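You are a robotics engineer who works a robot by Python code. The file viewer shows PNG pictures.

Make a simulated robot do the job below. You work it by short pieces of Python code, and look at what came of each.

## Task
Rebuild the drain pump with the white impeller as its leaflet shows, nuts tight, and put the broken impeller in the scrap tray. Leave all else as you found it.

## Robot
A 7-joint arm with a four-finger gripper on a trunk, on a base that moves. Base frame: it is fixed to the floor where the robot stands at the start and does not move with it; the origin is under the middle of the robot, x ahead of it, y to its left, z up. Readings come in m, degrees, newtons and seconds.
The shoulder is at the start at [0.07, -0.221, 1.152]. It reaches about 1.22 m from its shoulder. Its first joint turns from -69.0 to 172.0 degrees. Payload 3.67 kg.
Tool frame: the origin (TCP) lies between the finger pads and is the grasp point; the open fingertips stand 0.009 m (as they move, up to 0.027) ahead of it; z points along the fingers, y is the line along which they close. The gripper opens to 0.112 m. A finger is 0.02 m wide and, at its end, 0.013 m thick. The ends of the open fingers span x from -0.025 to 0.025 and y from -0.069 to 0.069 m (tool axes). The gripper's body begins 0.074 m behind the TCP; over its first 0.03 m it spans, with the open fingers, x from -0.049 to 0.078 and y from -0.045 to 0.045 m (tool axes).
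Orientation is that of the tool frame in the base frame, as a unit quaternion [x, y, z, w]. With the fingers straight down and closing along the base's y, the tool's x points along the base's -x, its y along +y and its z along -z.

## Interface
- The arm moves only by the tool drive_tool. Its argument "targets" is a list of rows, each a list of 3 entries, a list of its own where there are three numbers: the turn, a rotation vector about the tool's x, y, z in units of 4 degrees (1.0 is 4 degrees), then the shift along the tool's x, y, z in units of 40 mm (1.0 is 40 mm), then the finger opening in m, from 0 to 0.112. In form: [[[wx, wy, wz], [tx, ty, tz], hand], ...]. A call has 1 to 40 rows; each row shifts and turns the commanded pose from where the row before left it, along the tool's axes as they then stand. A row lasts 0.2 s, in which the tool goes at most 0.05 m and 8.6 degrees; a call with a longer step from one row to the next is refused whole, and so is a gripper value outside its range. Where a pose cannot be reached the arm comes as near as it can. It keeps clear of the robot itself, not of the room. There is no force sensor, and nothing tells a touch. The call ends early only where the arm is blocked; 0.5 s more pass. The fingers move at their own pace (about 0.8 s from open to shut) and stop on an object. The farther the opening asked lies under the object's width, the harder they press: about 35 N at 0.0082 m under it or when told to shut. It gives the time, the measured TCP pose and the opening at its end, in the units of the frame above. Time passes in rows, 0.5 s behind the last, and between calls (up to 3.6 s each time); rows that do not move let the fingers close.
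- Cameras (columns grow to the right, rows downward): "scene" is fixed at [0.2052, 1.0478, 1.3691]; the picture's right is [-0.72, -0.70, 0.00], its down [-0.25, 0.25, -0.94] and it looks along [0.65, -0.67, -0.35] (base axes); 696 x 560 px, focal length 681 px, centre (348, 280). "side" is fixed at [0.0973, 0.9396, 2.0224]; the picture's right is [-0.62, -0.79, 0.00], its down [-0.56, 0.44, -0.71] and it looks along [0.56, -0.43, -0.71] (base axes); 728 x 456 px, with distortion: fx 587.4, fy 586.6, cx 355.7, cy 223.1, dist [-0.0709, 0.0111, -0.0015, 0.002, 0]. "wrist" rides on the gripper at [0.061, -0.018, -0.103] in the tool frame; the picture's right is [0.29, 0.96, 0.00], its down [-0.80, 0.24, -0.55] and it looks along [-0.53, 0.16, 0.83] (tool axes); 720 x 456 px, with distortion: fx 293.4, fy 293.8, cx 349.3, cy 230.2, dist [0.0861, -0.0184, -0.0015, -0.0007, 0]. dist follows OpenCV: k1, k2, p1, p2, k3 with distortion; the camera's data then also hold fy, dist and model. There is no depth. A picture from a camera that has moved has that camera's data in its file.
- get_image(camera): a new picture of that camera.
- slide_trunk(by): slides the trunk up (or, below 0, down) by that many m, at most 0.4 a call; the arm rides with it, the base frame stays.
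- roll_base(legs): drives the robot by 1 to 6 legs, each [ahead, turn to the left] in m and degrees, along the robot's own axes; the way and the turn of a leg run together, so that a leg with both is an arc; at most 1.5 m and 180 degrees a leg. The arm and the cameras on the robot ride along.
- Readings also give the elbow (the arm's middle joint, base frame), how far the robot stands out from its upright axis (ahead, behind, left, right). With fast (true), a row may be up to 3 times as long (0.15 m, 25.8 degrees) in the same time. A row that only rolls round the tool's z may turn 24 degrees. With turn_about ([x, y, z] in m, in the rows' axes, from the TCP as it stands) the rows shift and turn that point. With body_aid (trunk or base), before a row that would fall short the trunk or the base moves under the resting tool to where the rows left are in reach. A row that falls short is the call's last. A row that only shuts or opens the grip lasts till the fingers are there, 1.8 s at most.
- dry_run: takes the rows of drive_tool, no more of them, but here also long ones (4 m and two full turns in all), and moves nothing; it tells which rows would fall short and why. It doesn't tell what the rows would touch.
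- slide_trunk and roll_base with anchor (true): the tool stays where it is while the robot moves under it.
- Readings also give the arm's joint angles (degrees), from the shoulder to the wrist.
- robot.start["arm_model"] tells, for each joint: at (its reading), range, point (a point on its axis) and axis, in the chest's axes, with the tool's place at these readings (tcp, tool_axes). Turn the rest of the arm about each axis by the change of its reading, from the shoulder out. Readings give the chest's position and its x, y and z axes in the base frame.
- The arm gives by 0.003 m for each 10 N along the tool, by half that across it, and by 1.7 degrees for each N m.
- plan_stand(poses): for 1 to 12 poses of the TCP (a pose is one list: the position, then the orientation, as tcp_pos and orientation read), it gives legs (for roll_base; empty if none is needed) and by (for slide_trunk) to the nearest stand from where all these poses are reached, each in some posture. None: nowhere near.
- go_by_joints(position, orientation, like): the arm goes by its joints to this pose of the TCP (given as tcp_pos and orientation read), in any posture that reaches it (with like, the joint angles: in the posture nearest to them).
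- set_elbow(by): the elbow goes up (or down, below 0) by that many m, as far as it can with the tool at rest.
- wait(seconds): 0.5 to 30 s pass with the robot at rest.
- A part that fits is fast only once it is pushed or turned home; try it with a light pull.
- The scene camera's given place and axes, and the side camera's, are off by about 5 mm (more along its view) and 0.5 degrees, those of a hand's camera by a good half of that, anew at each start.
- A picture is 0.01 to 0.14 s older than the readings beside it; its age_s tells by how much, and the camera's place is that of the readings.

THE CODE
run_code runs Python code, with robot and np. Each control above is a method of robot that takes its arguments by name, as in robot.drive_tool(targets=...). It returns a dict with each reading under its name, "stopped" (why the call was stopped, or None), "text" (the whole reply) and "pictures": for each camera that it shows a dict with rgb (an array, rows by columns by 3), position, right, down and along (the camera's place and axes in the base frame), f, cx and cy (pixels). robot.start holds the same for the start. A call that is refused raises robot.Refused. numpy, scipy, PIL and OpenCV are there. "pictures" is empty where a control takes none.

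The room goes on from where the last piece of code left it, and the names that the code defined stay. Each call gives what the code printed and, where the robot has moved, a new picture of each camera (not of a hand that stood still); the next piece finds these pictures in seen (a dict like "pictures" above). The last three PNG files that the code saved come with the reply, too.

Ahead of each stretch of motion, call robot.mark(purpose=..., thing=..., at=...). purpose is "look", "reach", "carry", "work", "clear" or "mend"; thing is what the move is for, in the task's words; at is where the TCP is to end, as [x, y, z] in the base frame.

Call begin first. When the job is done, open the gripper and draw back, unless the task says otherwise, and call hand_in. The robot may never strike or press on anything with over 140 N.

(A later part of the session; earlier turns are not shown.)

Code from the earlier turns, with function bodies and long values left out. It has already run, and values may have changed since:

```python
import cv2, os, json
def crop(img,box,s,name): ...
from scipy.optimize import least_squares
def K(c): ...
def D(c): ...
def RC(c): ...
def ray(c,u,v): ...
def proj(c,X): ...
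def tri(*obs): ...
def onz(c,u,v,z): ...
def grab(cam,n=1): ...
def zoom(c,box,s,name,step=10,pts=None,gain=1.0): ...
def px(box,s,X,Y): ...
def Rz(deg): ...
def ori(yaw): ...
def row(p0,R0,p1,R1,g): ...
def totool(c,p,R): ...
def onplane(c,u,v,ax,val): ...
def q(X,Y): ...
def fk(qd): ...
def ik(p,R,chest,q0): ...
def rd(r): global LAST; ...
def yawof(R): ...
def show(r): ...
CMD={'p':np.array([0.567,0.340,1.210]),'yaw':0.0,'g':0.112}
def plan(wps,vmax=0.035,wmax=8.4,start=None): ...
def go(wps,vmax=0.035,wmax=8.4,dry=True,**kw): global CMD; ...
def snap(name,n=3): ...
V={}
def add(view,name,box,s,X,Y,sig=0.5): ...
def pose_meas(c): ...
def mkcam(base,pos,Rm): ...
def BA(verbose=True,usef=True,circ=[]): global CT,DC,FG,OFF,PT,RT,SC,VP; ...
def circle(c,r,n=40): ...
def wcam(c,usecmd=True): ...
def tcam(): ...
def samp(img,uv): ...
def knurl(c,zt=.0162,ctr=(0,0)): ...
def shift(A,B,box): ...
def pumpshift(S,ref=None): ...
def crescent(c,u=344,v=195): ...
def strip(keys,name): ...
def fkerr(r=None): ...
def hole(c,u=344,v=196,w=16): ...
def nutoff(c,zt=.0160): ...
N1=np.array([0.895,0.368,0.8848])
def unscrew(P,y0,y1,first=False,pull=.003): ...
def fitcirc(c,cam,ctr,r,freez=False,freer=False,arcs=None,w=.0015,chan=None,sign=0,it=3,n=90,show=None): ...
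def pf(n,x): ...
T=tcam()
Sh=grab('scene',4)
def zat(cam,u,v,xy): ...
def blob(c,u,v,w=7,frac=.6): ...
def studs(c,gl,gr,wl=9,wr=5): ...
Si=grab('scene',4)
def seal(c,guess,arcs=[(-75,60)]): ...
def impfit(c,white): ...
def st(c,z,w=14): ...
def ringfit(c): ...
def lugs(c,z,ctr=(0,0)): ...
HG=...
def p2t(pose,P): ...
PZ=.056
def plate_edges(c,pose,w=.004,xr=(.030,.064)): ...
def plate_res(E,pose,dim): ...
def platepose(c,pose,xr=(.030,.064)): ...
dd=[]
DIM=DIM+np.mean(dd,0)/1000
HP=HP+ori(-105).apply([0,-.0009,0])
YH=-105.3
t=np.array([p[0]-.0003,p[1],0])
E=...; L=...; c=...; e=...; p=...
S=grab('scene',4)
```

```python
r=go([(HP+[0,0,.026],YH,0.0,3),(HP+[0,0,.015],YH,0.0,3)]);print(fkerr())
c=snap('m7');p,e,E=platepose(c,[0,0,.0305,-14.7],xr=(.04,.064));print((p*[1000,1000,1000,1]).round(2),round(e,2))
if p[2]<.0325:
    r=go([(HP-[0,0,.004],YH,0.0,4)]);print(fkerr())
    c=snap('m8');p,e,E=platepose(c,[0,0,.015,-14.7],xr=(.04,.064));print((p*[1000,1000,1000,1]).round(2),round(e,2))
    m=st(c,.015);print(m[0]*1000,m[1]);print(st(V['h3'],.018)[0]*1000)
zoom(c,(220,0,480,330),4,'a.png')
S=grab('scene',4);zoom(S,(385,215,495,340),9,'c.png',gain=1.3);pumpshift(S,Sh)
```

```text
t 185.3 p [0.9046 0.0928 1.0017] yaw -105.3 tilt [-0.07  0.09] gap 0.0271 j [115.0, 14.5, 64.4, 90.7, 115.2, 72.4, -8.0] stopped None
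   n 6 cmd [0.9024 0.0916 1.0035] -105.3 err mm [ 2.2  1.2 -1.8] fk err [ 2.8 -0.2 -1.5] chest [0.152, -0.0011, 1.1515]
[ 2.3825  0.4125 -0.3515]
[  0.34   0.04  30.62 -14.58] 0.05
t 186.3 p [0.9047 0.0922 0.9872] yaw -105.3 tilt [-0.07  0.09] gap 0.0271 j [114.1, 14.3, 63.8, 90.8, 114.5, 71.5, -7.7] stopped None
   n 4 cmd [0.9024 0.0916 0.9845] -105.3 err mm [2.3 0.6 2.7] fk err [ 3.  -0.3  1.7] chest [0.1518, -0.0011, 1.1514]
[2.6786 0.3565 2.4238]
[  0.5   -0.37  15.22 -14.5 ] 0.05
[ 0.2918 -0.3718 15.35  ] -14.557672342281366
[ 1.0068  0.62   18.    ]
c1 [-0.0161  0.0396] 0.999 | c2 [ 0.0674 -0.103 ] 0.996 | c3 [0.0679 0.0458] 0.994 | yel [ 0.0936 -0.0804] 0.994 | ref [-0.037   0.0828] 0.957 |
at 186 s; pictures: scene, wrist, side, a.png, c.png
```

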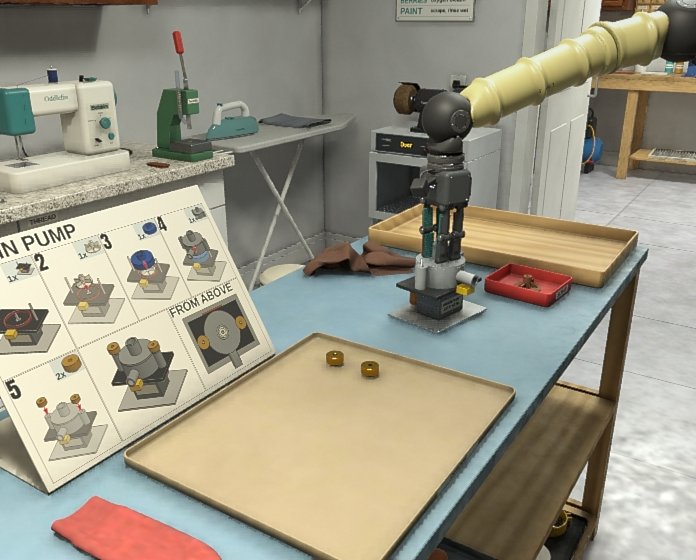

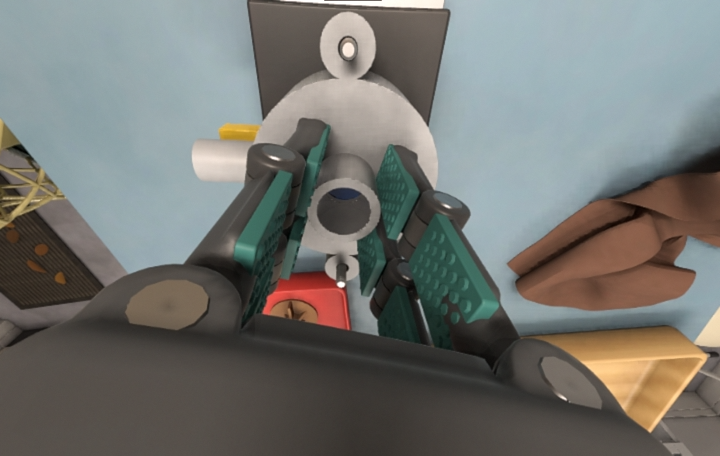

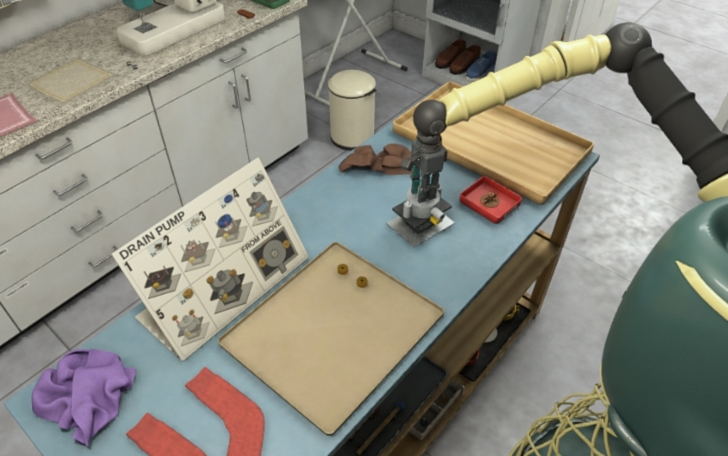

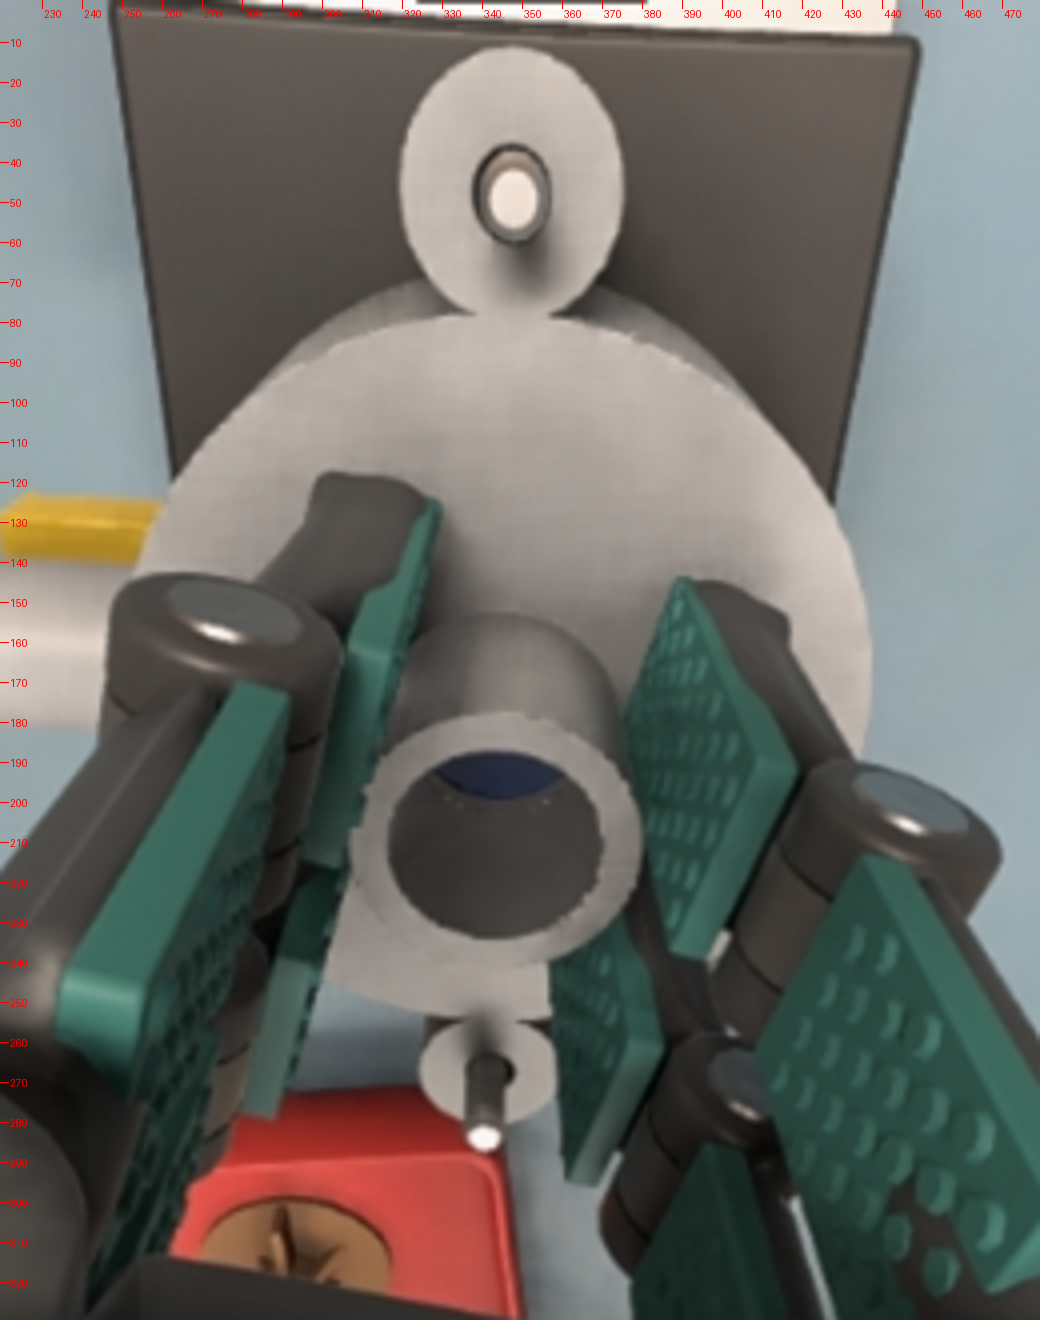

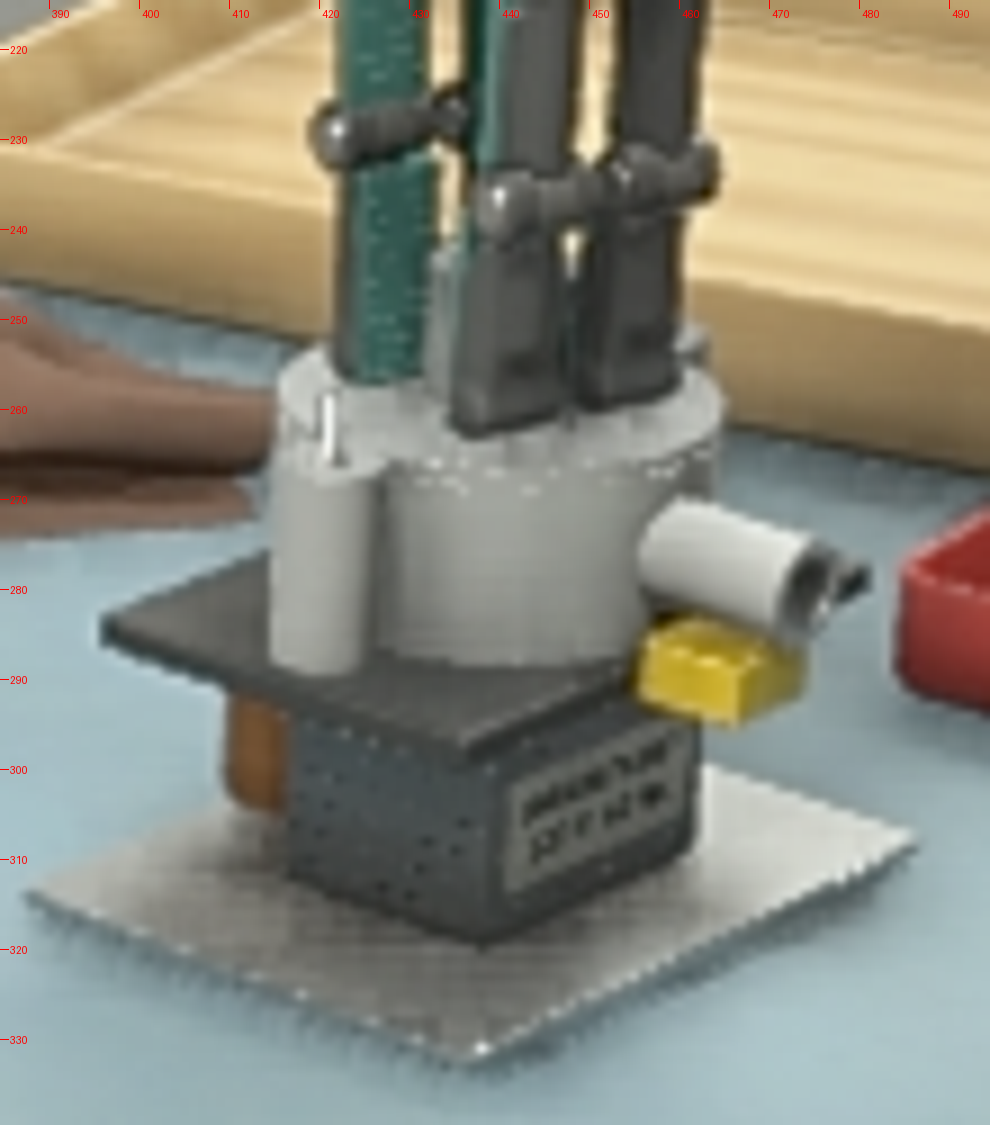

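```python
robot.mark(purpose='clear',thing='pump housing',at=(HP+[0,0,.045]).tolist())
r=go([(HP-[0,0,.001],YH,0.0),(HP-[0,0,.001],YH,0.044),(HP+[0,0,.043],YH,0.044,2)])
c=snap('m9');m=st(c,.058);print(m[0]*1000,m[1])
NG=N1+[0,0,.0008]
robot.mark(purpose='reach',thing='first nut',at=NG.tolist())
r=go([([0.90,0.22,1.035],-75,0.04),([0.896,0.34,0.965],-42,0.04),(NG+[0,0,.03],-30,0.04,2)])
c=snap('p1');zoom(c,(270,100,420,250),6,'a.png')
S=grab('scene',4);zoom(S,(385,215,495,340),9,'c.png',gain=1.3);pumpshift(S,Sh);Sn=S
```

```text
t 187.7 p [0.9052 0.0922 1.0294] yaw -105.7 tilt [-0.07  0.09] gap 0.0441 j [116.4, 14.7, 65.4, 90.1, 116.6, 74.2, -8.2] stopped None
   n 4 cmd [0.9024 0.0916 1.0315] -105.3 err mm [ 2.8  0.6 -2.1] fk err [ 3.3 -0.4 -2.5] chest [0.1522, -0.0011, 1.1512]
[ 0.3999 -0.4705 57.9   ] -14.874733902112391
t 190.1 p [0.8982 0.3689 0.9145] yaw -30.4 tilt [-0.14 -0.08] gap 0.0401 j [99.5, -13.4, 73.0, 61.0, 107.9, 78.2, -78.5] stopped None
   n 10 cmd [0.895  0.368  0.9156] -30.0 err mm [ 3.2  0.9 -1.1] fk err [ 4.4 -0.5 -2.3] chest [0.1522, -0.0009, 1.1513]
c1 [-0.1761  0.6352] 0.923 | c2 [-0.1133  0.2635] 0.974 | c3 [0.4424 0.0187] 0.971 | yel [-0.4264 -0.1591] 0.873 | ref [0.1776 0.213 ] 0.852 |
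at 190 s; pictures: scene, wrist, side, a.png, c.png
```

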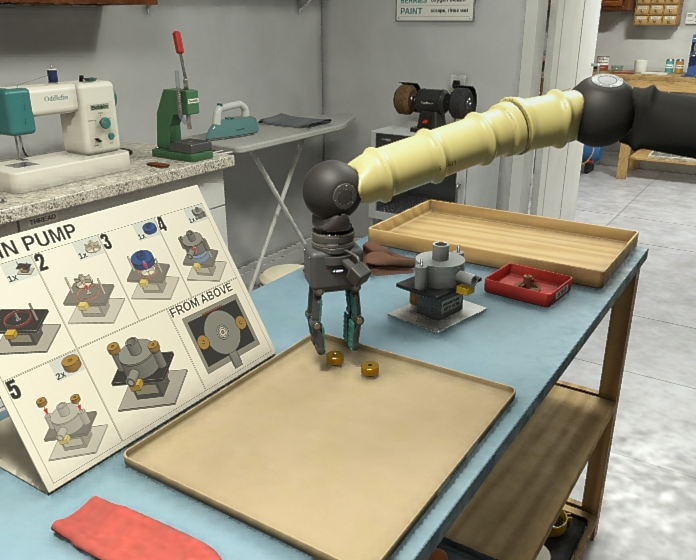

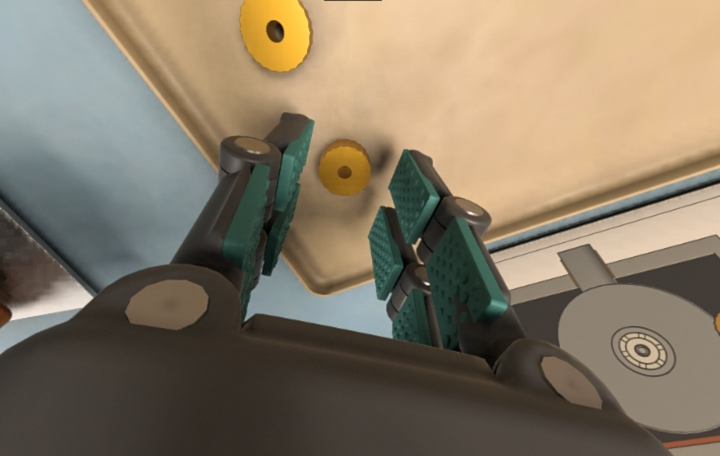

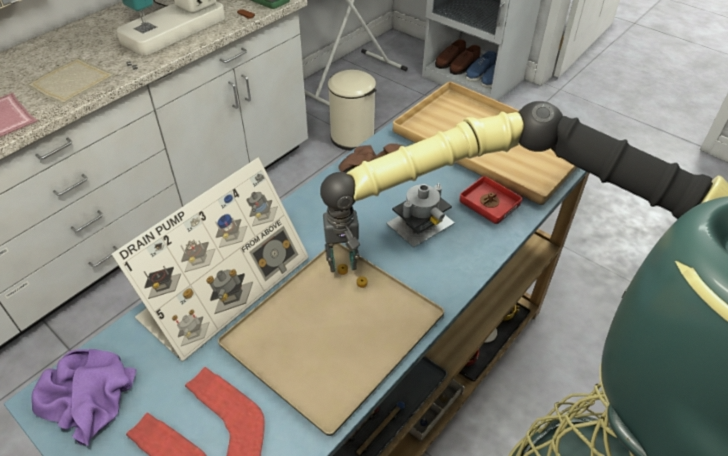

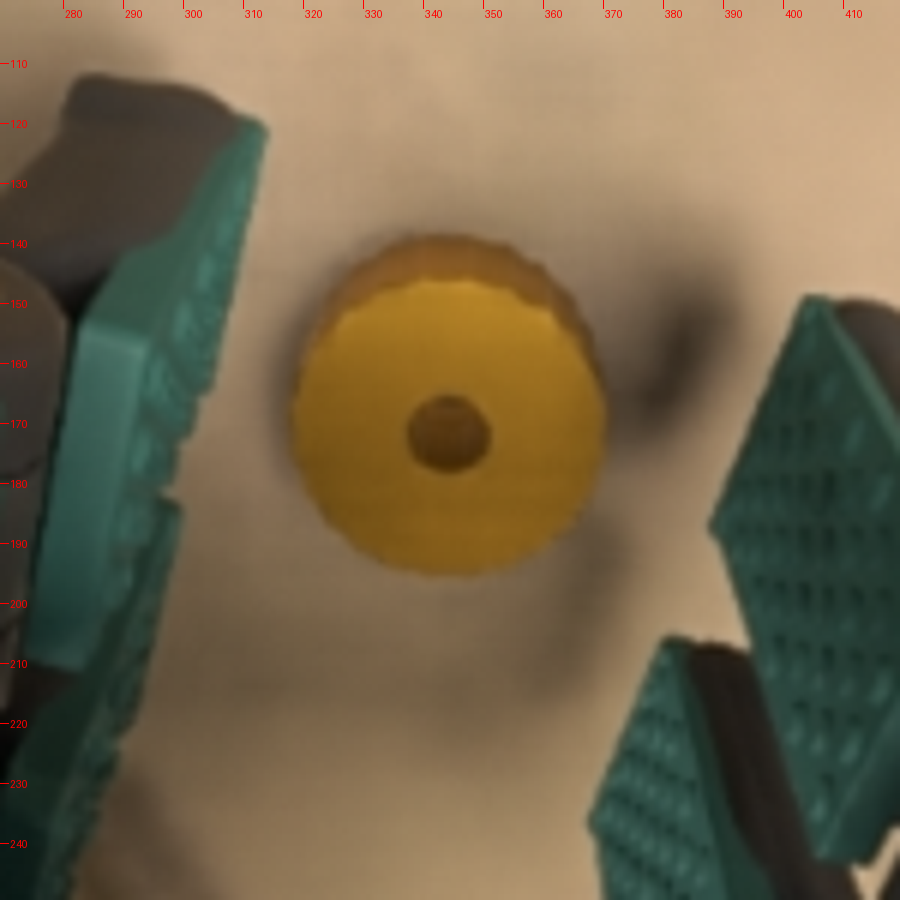

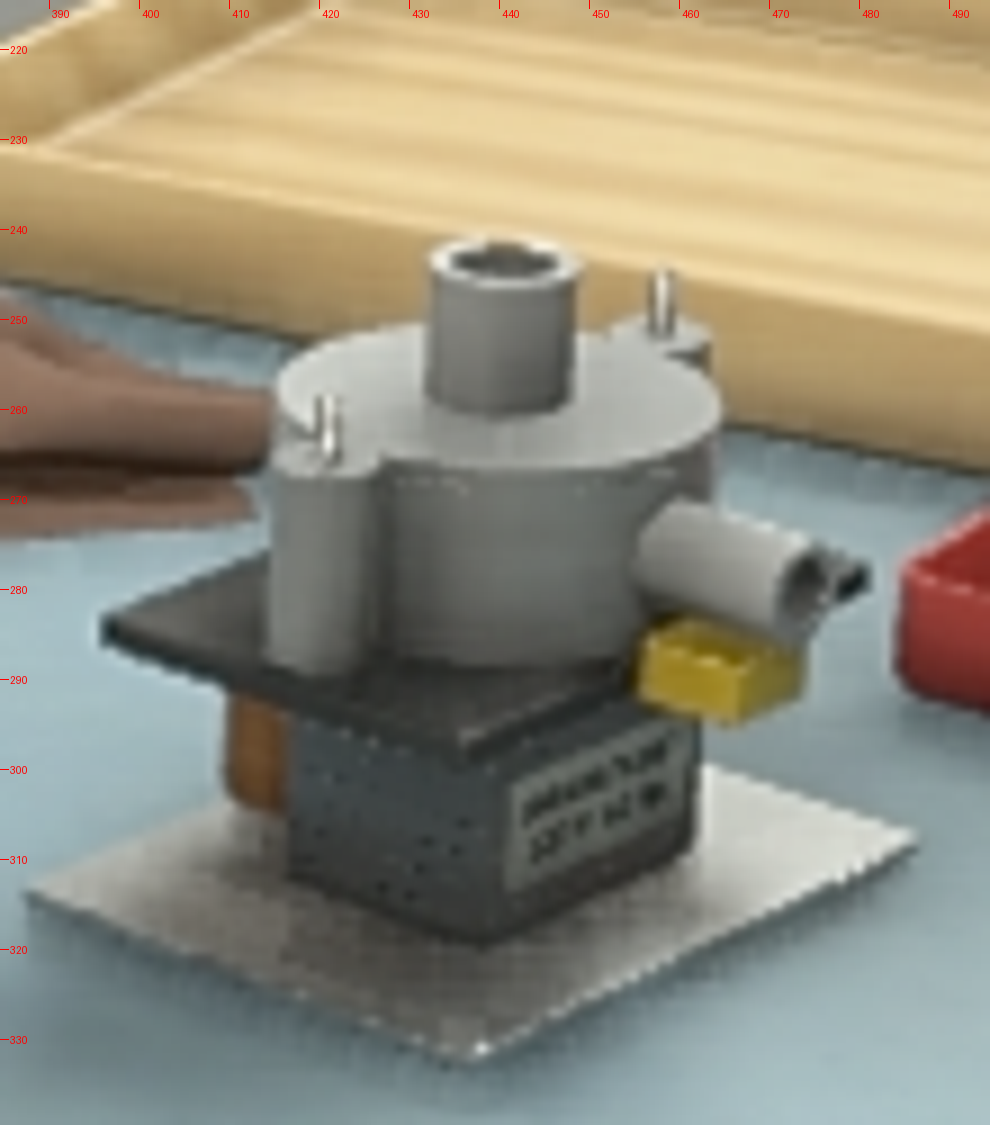

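```python
def nutfit(c,guess,w=.0025):
    return fitcirc(c,T,guess,.00365,chan=[1,0.5,0],w=w,sign=1)
n=nutfit(c,onplane(T,344.3,171.7,2,.0455));pf('nut',n)
o=fitcirc(c,T,n[0],.01365,freez=True,chan=[1,0,-1],arcs=[(70,290)],w=.001,sign=-1);pf('rim',o)
t=n[0].copy();t[2]=0
NG=NG+ori(-30).apply(t*.75)
r=go([(NG+[0,0,.015],-30,0.04),(NG,-30,0.04,2)])
c=snap('p2');n=nutfit(c,[0,0,.0158]);pf('nut',n)
o=fitcirc(c,T,n[0],.01365,freez=True,chan=[1,0,-1],arcs=[(70,290)],w=.001,sign=-1);pf('rim',o)
t=n[0].copy();t[2]=0
if np.linalg.norm(t)<.003 and n[2]<.2:
    w=[]
    if np.linalg.norm(t)>.0008: NG=NG+ori(-30).apply(t*.8);w=[(NG,-30,0.034)]
    r=go(w+[(NG,-30,0.0)])
    c=snap('p3');n=nutfit(c,[0,0,.0158]);pf('nut',n)
zoom(c,(270,120,420,270),6,'a.png',pts=n[3])
```

```text
nut [-1.03  0.12 45.5 ] r 3.65 med 0.04 n 90
rim [ 0.54 -0.25 41.93] r 13.65 med 0.05 n 55
t 191.1 p [0.8996 0.3688 0.8843] yaw -30.5 tilt [-0.11  0.03] gap 0.0401 j [98.2, -13.9, 70.9, 60.5, 107.9, 76.0, -78.8] stopped None
   n 3 cmd [0.8957 0.3677 0.8856] -30.0 err mm [ 3.9  1.1 -1.3] fk err [ 5.6  1.3 -0.7] chest [0.1525, 0.0006, 1.153]
nut [ 2.09 -0.06 15.8 ] r 3.65 med 0.05 n 90
rim [ 3.53 -0.46 12.97] r 13.65 med 0.06 n 55
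t 191.8 p [0.8978 0.3703 0.8841] yaw -30.5 tilt [-0.11  0.03] gap 0.0249 j [98.2, -13.9, 70.9, 60.8, 107.9, 76.0, -78.5] stopped None
   n 2 cmd [0.8942 0.3685 0.8856] -30.0 err mm [ 3.6  1.8 -1.5] fk err [ 4.4  0.9 -1.3] chest [0.1524, 0.0005, 1.153]
nut [-1.23  0.04 15.8 ] r 3.65 med 0.07 n 90
at 192 s; pictures: scene, wrist, side, a.png
```

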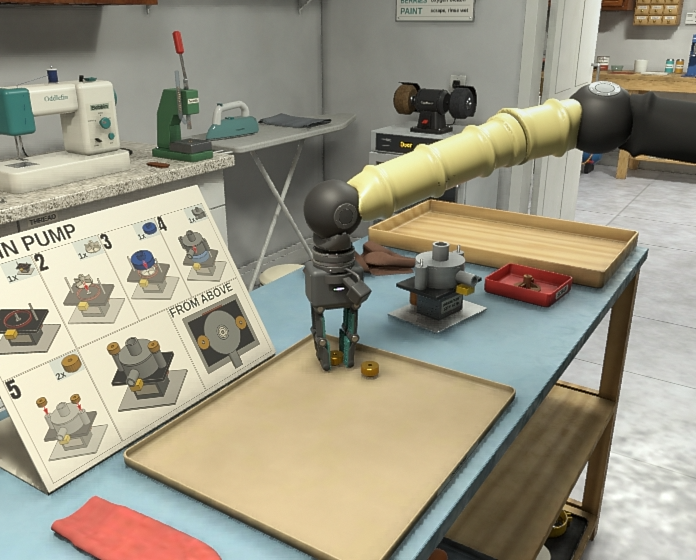

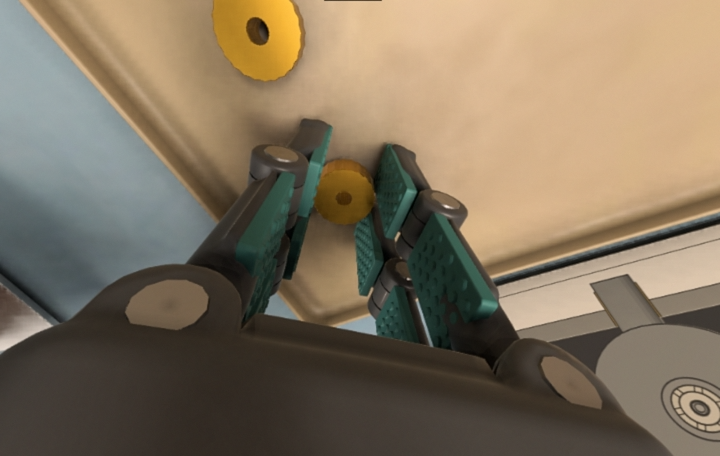

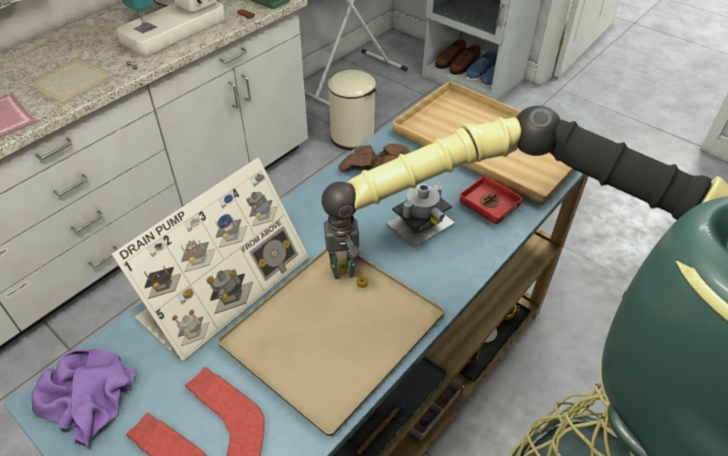

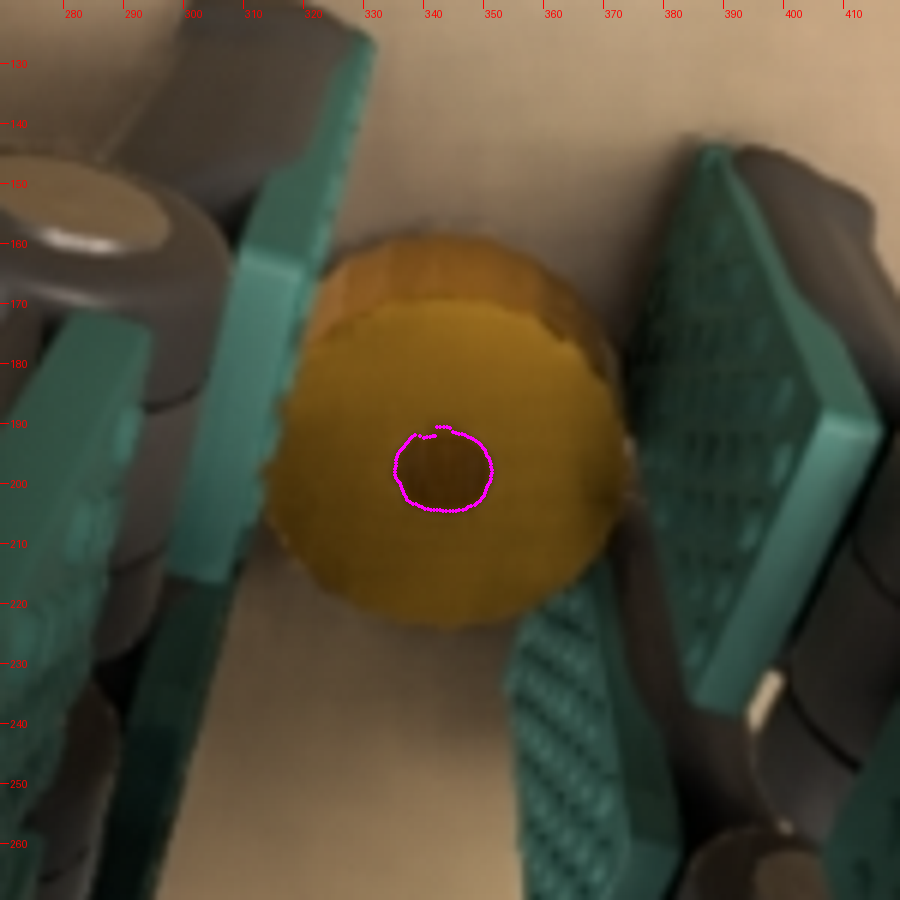

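```python
SL=np.array([0.9024,0.0916,0])+ori(-105.7).apply([.05283,-.01439,0]);SL[2]=0.9939
SR=np.array([0.9024,0.0916,0])+ori(-105.7).apply([-.05203,.01345,0]);SR[2]=0.9939;print(SL,SR)
robot.mark(purpose='carry',thing='first nut',at=SL.tolist())
r=go([(NG+[0,0,.04],-22,0.0,2),([0.897,0.30,1.0],5,0.0),([0.901,0.19,1.05],38,0.0),(SL+[0,0,.048],52,0.0,2)])
c=snap('p4');n=nutfit(c,[0,0,.0135]);pf('nut',n)
zoom(c,(220,0,460,260),4,'a.png',pts=n[3]);zoom(c,(315,125,375,175),14,'b.png')
```

```text
[0.9028 0.1464 0.9939] [0.9013 0.0379 0.9939]
t 194.7 p [0.9026 0.1466 1.039 ] yaw 51.6 tilt [-0.1  -0.05] gap 0.0249 j [105.1, 12.5, 81.9, 85.8, 105.2, 86.4, -159.8] stopped None
   n 12 cmd [0.9028 0.1464 1.0419] 52.0 err mm [-0.2  0.2 -2.9] fk err [ 1.5  0.4 -1.1] chest [0.1524, 0.0002, 1.153]
nut [-0.11 -0.3  13.5 ] r 3.65 med 0.17 n 90
at 195 s; pictures: scene, wrist, side, a.png, b.png
```

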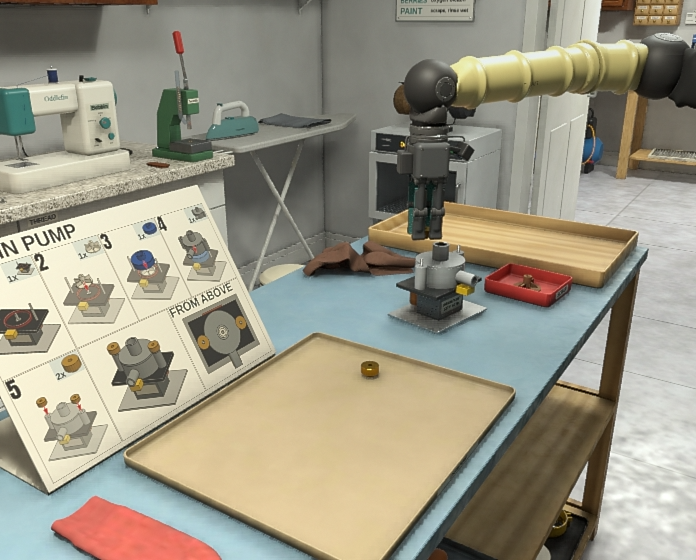

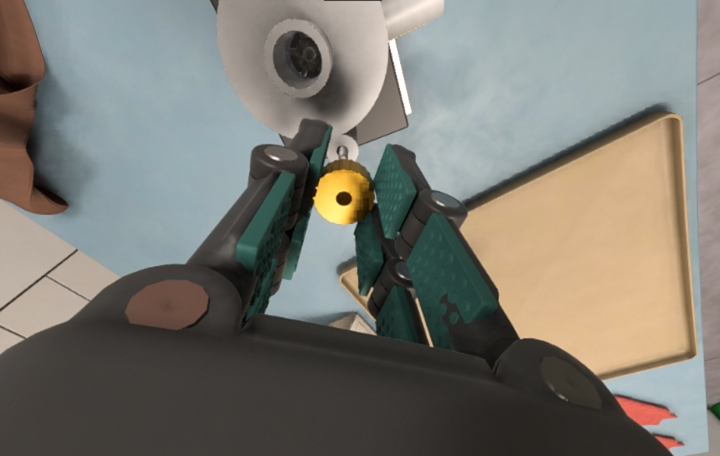

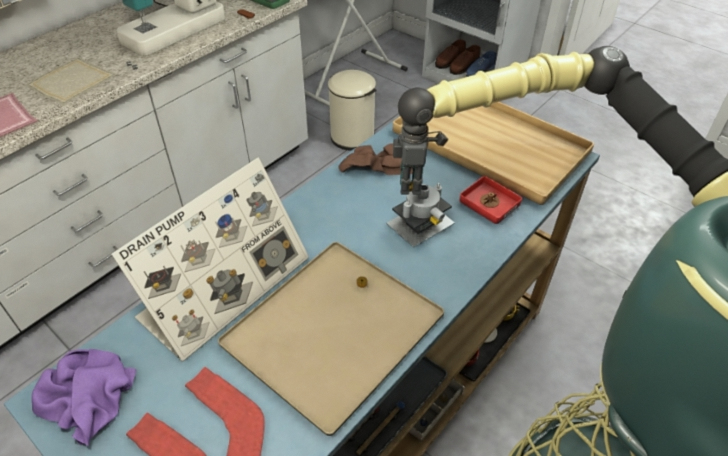

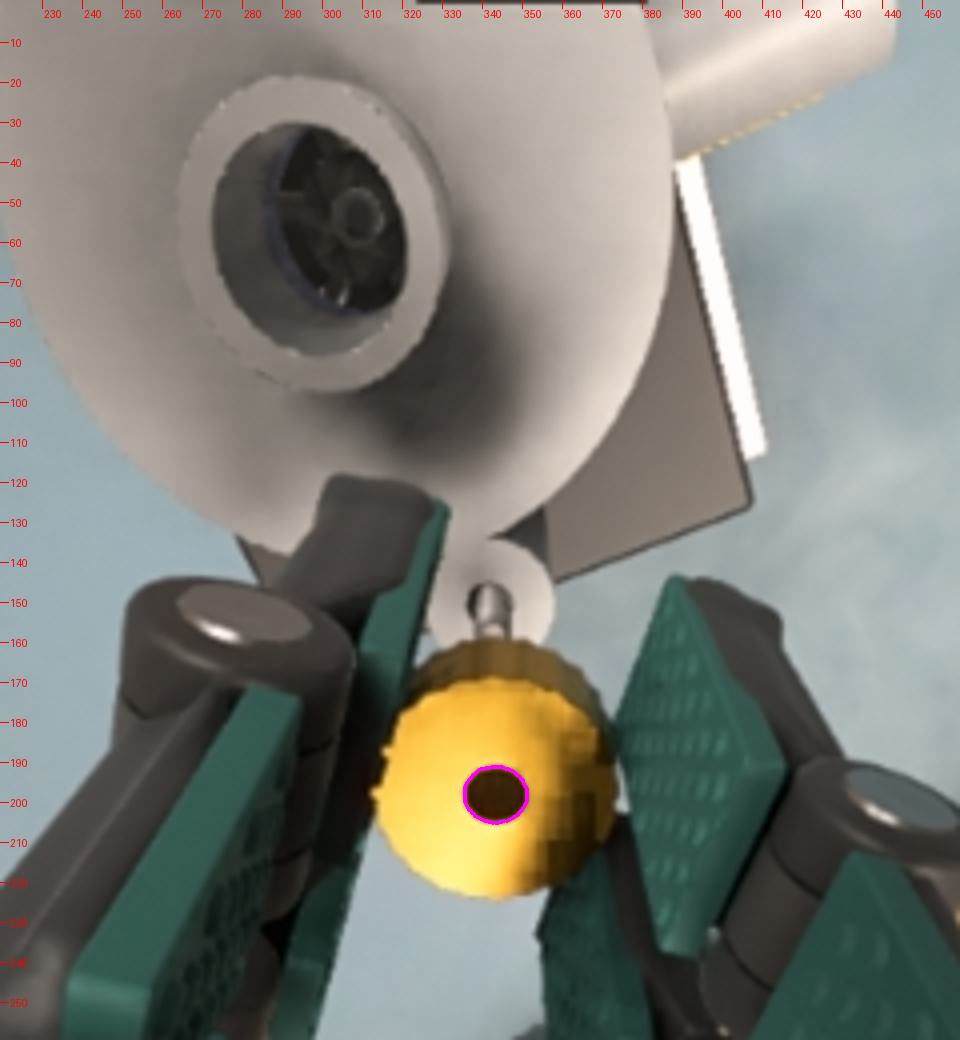

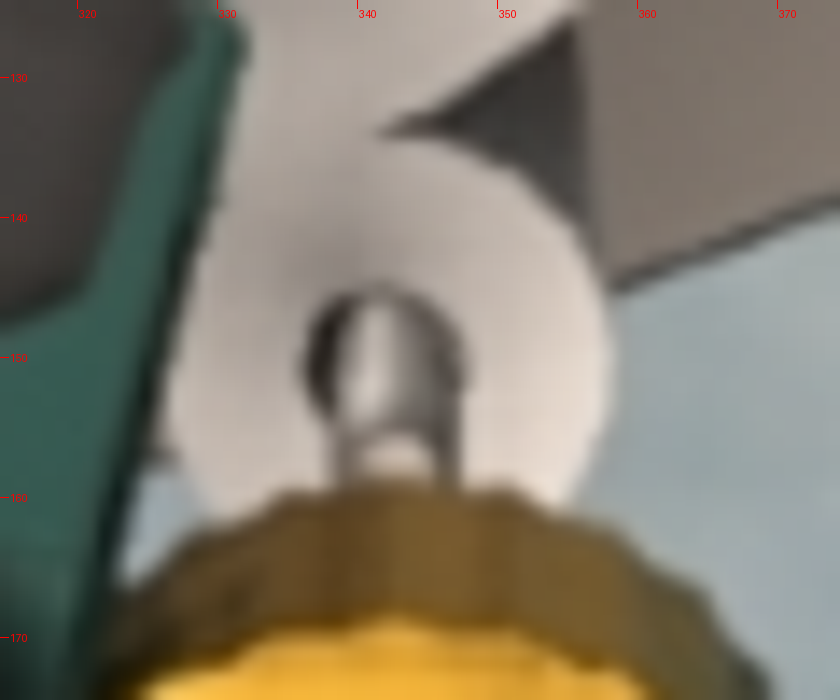

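```python
def inlet(c,guess): return fitcirc(c,T,guess,.011,freez=True,w=.002,sign=1)
il=inlet(c,onplane(T,297,58,2,.054));pf('inlet',il)
zs=il[0][2]+.0137
sp=onplane(T,342.8,158.6,2,zs);print('stud',sp*1000)
lg=fitcirc(c,T,[sp[0],sp[1],zs+.0135],.0104,arcs=[(0,95)],w=.002,sign=-1);pf('lug',lg)
print(onplane(T,342.8,158.6,2,.0675)*1000,np.linalg.norm((sp-il[0])[:2]))
zoom(c,(220,0,460,260),4,'a.png',pts=np.vstack([il[3],lg[3]]))
```

```text
inlet [ 40.07 -34.29  54.42] r 11.00 med 0.05 n 88
stud [-2.1685 -0.6195 68.1187]
lug [-2.22 -1.44 81.62] r 10.40 med 0.04 n 24
[-1.9509 -0.6748 67.5   ] 0.054017598943990934
at 195 s; pictures: a.png
```

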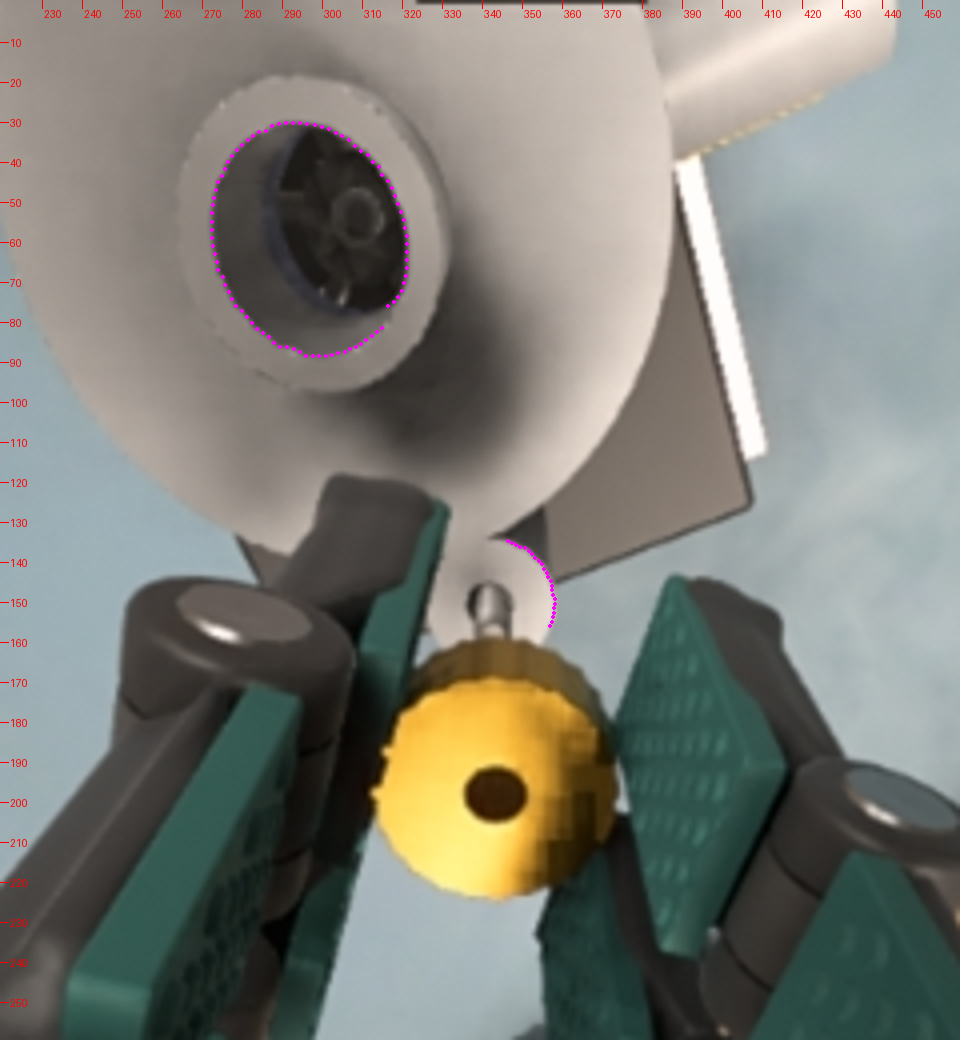

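```python
REL=np.array([-.0422,.03365,.0137]);NC=np.array([-.0001,-.0002,0])
SL=SL+ori(52).apply([-.0016,-.0003,0])
r=go([(SL+[0,0,.012],52,0.0,3)])
c=snap('p5');il=inlet(c,[.042,-.034,.0185]);pf('inlet',il);t=il[0]+REL-NC;print('stud',t*1000)
zoom(c,(220,0,460,260),4,'a.png',pts=il[3])
```

```text
t 195.7 p [0.9053 0.1477 1.0059] yaw 51.5 tilt [-0.05  0.1 ] gap 0.0249 j [103.2, 12.3, 80.5, 86.1, 103.5, 84.4, -159.4] stopped None
   n 3 cmd [0.9041 0.1474 1.0059] 52.0 err mm [1.2 0.3 0. ] fk err [ 2.5  0.4 -0.9] chest [0.1525, 0.0002, 1.153]
inlet [ 43.1  -33.64  18.12] r 11.00 med 0.05 n 90
stud [ 0.9967  0.2113 31.8181]
at 196 s; pictures: scene, wrist, side, a.png
```

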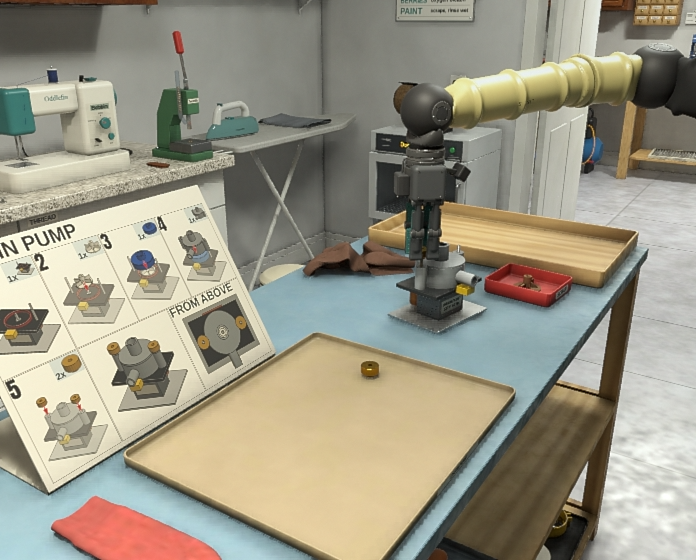

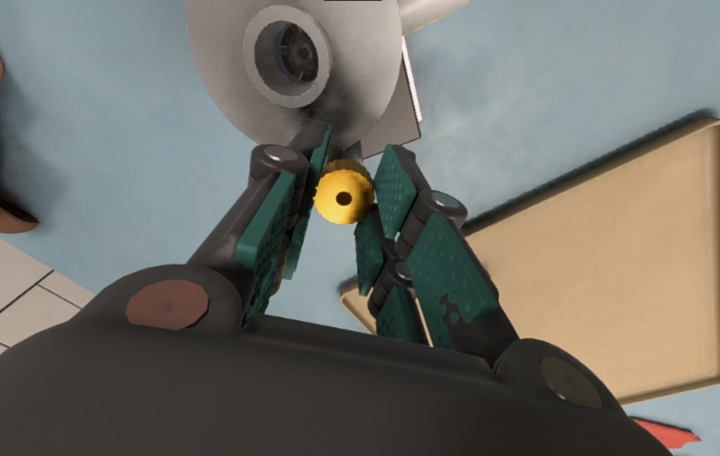

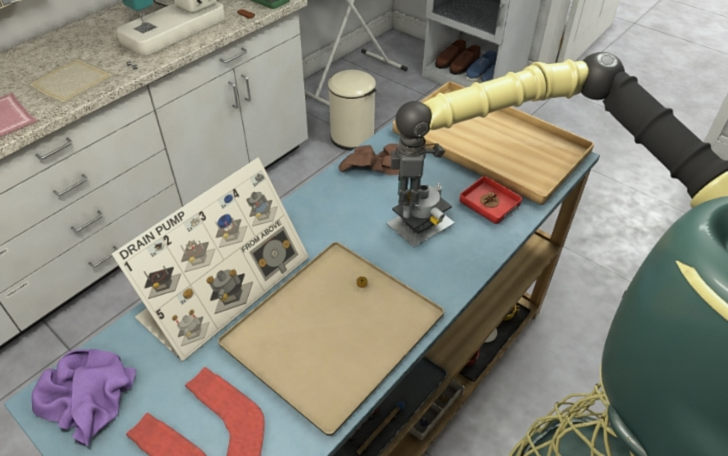

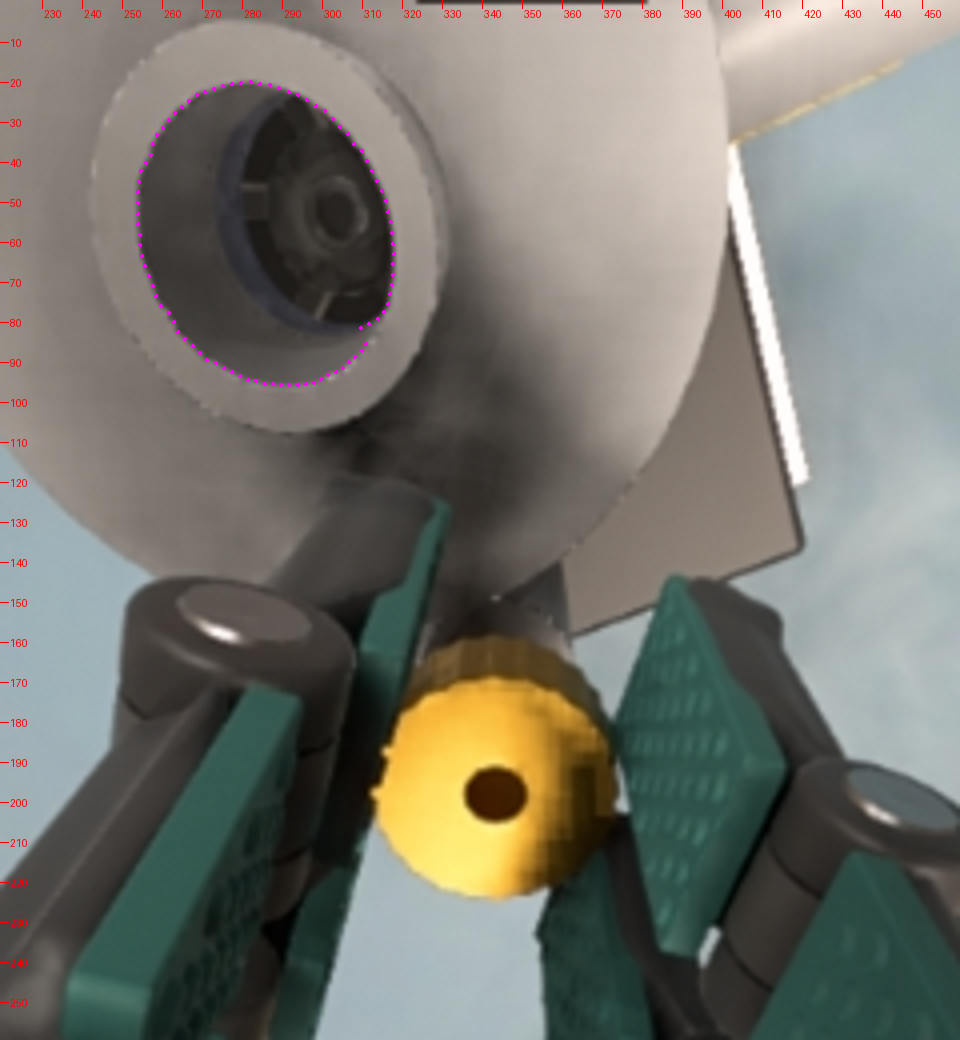

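```python
SL=SL+ori(52).apply([.0007,.0001,0])
r=go([(SL+[0,0,.0105],52,0.0,1),(SL+[0,0,.005],52,0.0,2)])
c=snap('p6');il=inlet(c,[.042,-.034,.011]);t=il[0]+REL-NC;print('stud',t*1000)
if t[2]<.0265:
    r=go([(SL-[0,0,.002],52,0.0,2)]);print(fkerr())
    c=snap('p7');il=inlet(c,[.042,-.034,.006]);t=il[0]+REL-NC;print('stud',t*1000)
for k,z in[('a6',.004),('e1',.007),('e2',.011)]:
    print(k,inlet(V[k],[.042,-.034,z])[0]*1000,nutfit(V[k],[0,0,.0158])[0]*1000)
zoom(c,(220,0,460,260),4,'a.png',pts=il[3])
```

```text
t 196.6 p [0.9045 0.1461 0.9963] yaw 51.5 tilt [-0.05  0.1 ] gap 0.0249 j [102.9, 12.4, 80.2, 86.3, 103.1, 84.0, -159.3] stopped None
   n 3 cmd [0.9036 0.1469 0.9989] 52.0 err mm [ 0.9 -0.8 -2.6] fk err [ 3.3 -0.2 -0.2] chest [0.1524, 0.0003, 1.153]
stud [ 0.4622 -0.2338 25.658 ]
t 197.2 p [0.9063 0.1465 0.9932] yaw 51.5 tilt [0. 0.] gap 0.0249 j [102.6, 12.3, 80.0, 86.3, 102.9, 83.8, -159.3] stopped None
   n 2 cmd [0.9036 0.1469 0.9919] 52.0 err mm [ 2.7 -0.4  1.3] fk err [2.8 0.3 1.5] chest [0.1522, 0.0002, 1.1531]
[ 2.1176 -0.3541  0.7595]
stud [ 0.374   0.2804 20.4862]
a6 [ 42.3801 -33.5997   6.2317] [ 0.3328 -0.2861 15.8   ]
e1 [ 42.7379 -33.2252   6.9218] [-0.8005  0.0274 15.8   ]
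e2 [ 42.6236 -32.7737  10.6407] [ 0.2329 -0.2009 15.8   ]
at 197 s; pictures: scene, wrist, side, a.png
```

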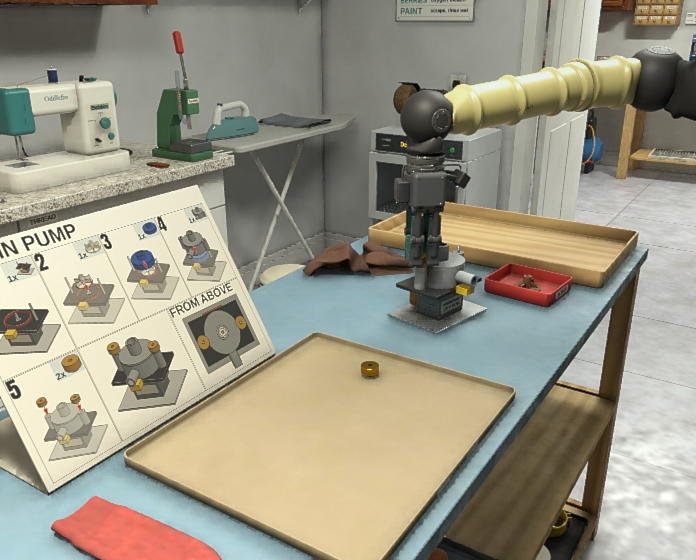

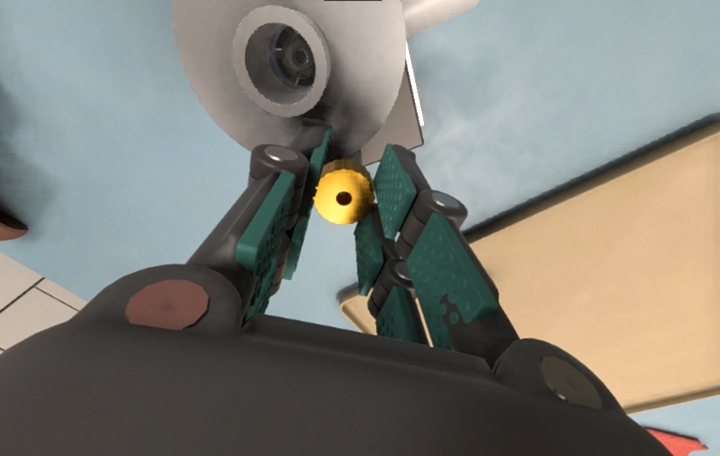

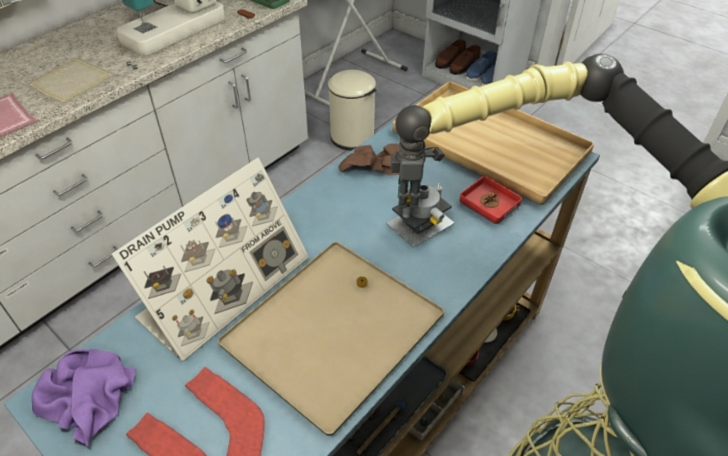

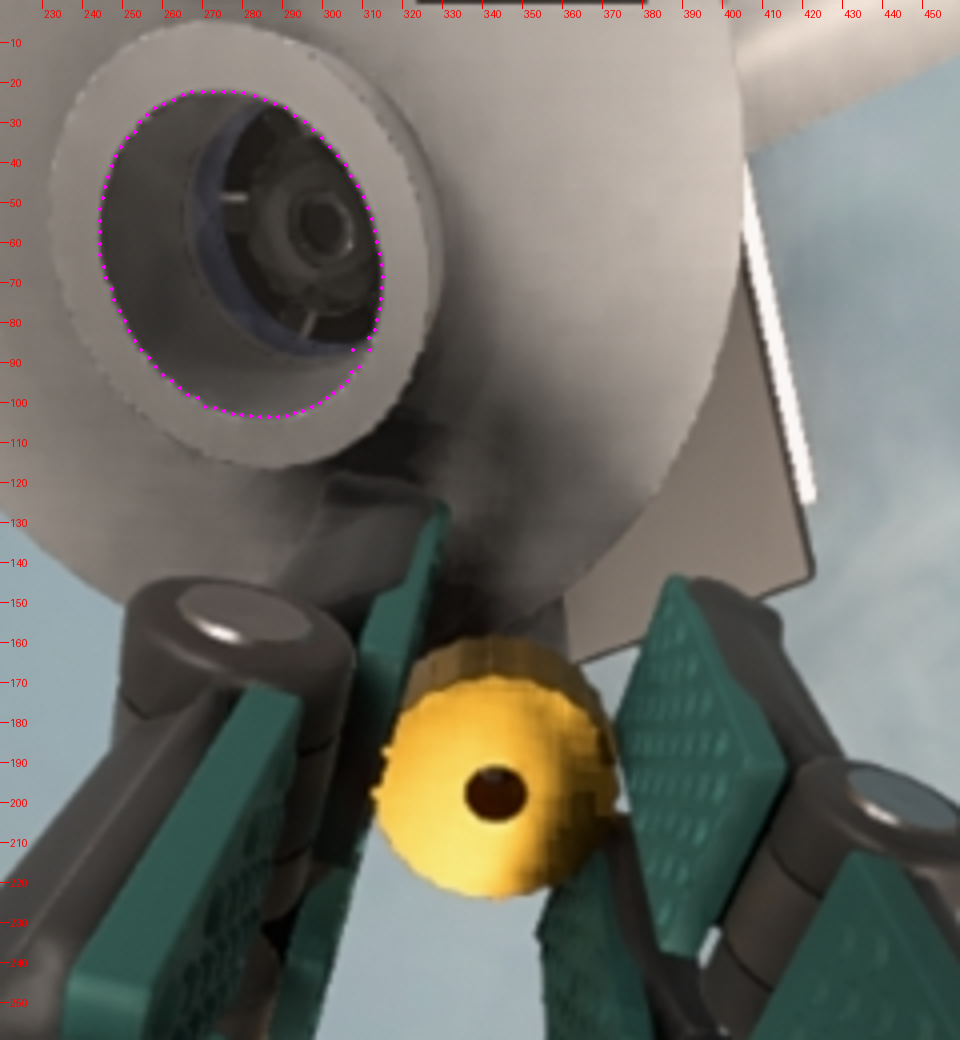

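```python
robot.mark(purpose='work',thing='first nut',at=(SL-[0,0,.004]).tolist())
Q=CMD['p'].copy()
r=go([(Q,-112,0.0),(Q+[.0005,0,-.0008],-120,0.0),(Q+[.0005,0,-.0008],-294,0.0)]);print(fkerr())
c=snap('q1');il=inlet(c,[.05,-.02,.006]);pf('inlet',il);n=nutfit(c,[0,0,.0135]);pf('nut',n);print(knurl(c,.0135)[24],knurl(V['p7'],.0135)[24])
r=go([(Q+[.0005,0,.0035],-294,0.0,2)]);print(fkerr())
c=snap('q2');il=inlet(c,[.05,-.02,.006]);pf('inlet',il)
strip(['p7','q1','q2','a8'],'a.png')
S=grab('scene',4);pumpshift(S,Sh)
```

```text
t 200.9 p [0.9062 0.1471 0.9919] yaw 65.8 tilt [-0.12  0.19] gap 0.0249 j [131.2, -5.2, 37.9, 86.3, 149.5, 54.0, 163.6] stopped None
   n 16 cmd [0.9041 0.1469 0.9911] -294.0 err mm [2.1 0.2 0.8] fk err [ 2.8 -0.7  2. ] chest [0.1521, -0.0004, 1.1523]
[ 2.1544 -0.6575  1.7024]
inlet [ 49.76 -21.04   5.66] r 11.00 med 0.07 n 88
nut [ 0.05 -0.31 13.5 ] r 3.65 med 0.17 n 88
(np.float64(0.101), np.float64(2.2)) (np.float64(0.067), np.float64(0.7))
t 201.4 p [0.9062 0.1471 0.9919] yaw 65.8 tilt [-0.12  0.19] gap 0.0249 j [131.3, -5.2, 37.9, 86.3, 149.5, 54.0, 163.6] stopped None
   n 2 cmd [0.9041 0.1469 0.9954] -294.0 err mm [ 2.1  0.2 -3.5] fk err [ 1.7  0.  -3.6] chest [0.1508, 0.0002, 1.1503]
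[ 2.4319 -0.6575 -1.402 ]
inlet [ 49.35 -21.98   5.58] r 11.00 med 0.05 n 89
c1 [-0.2515 -0.0308] 0.998 | c2 [-0.6015  0.4822] 0.976 | c3 [0.2676 0.0775] 0.993 | yel [-0.2712  0.1234] 0.989 | ref [ 0.112  -0.0237] 0.944 |
at 201 s; pictures: scene, wrist, side, a.png
```

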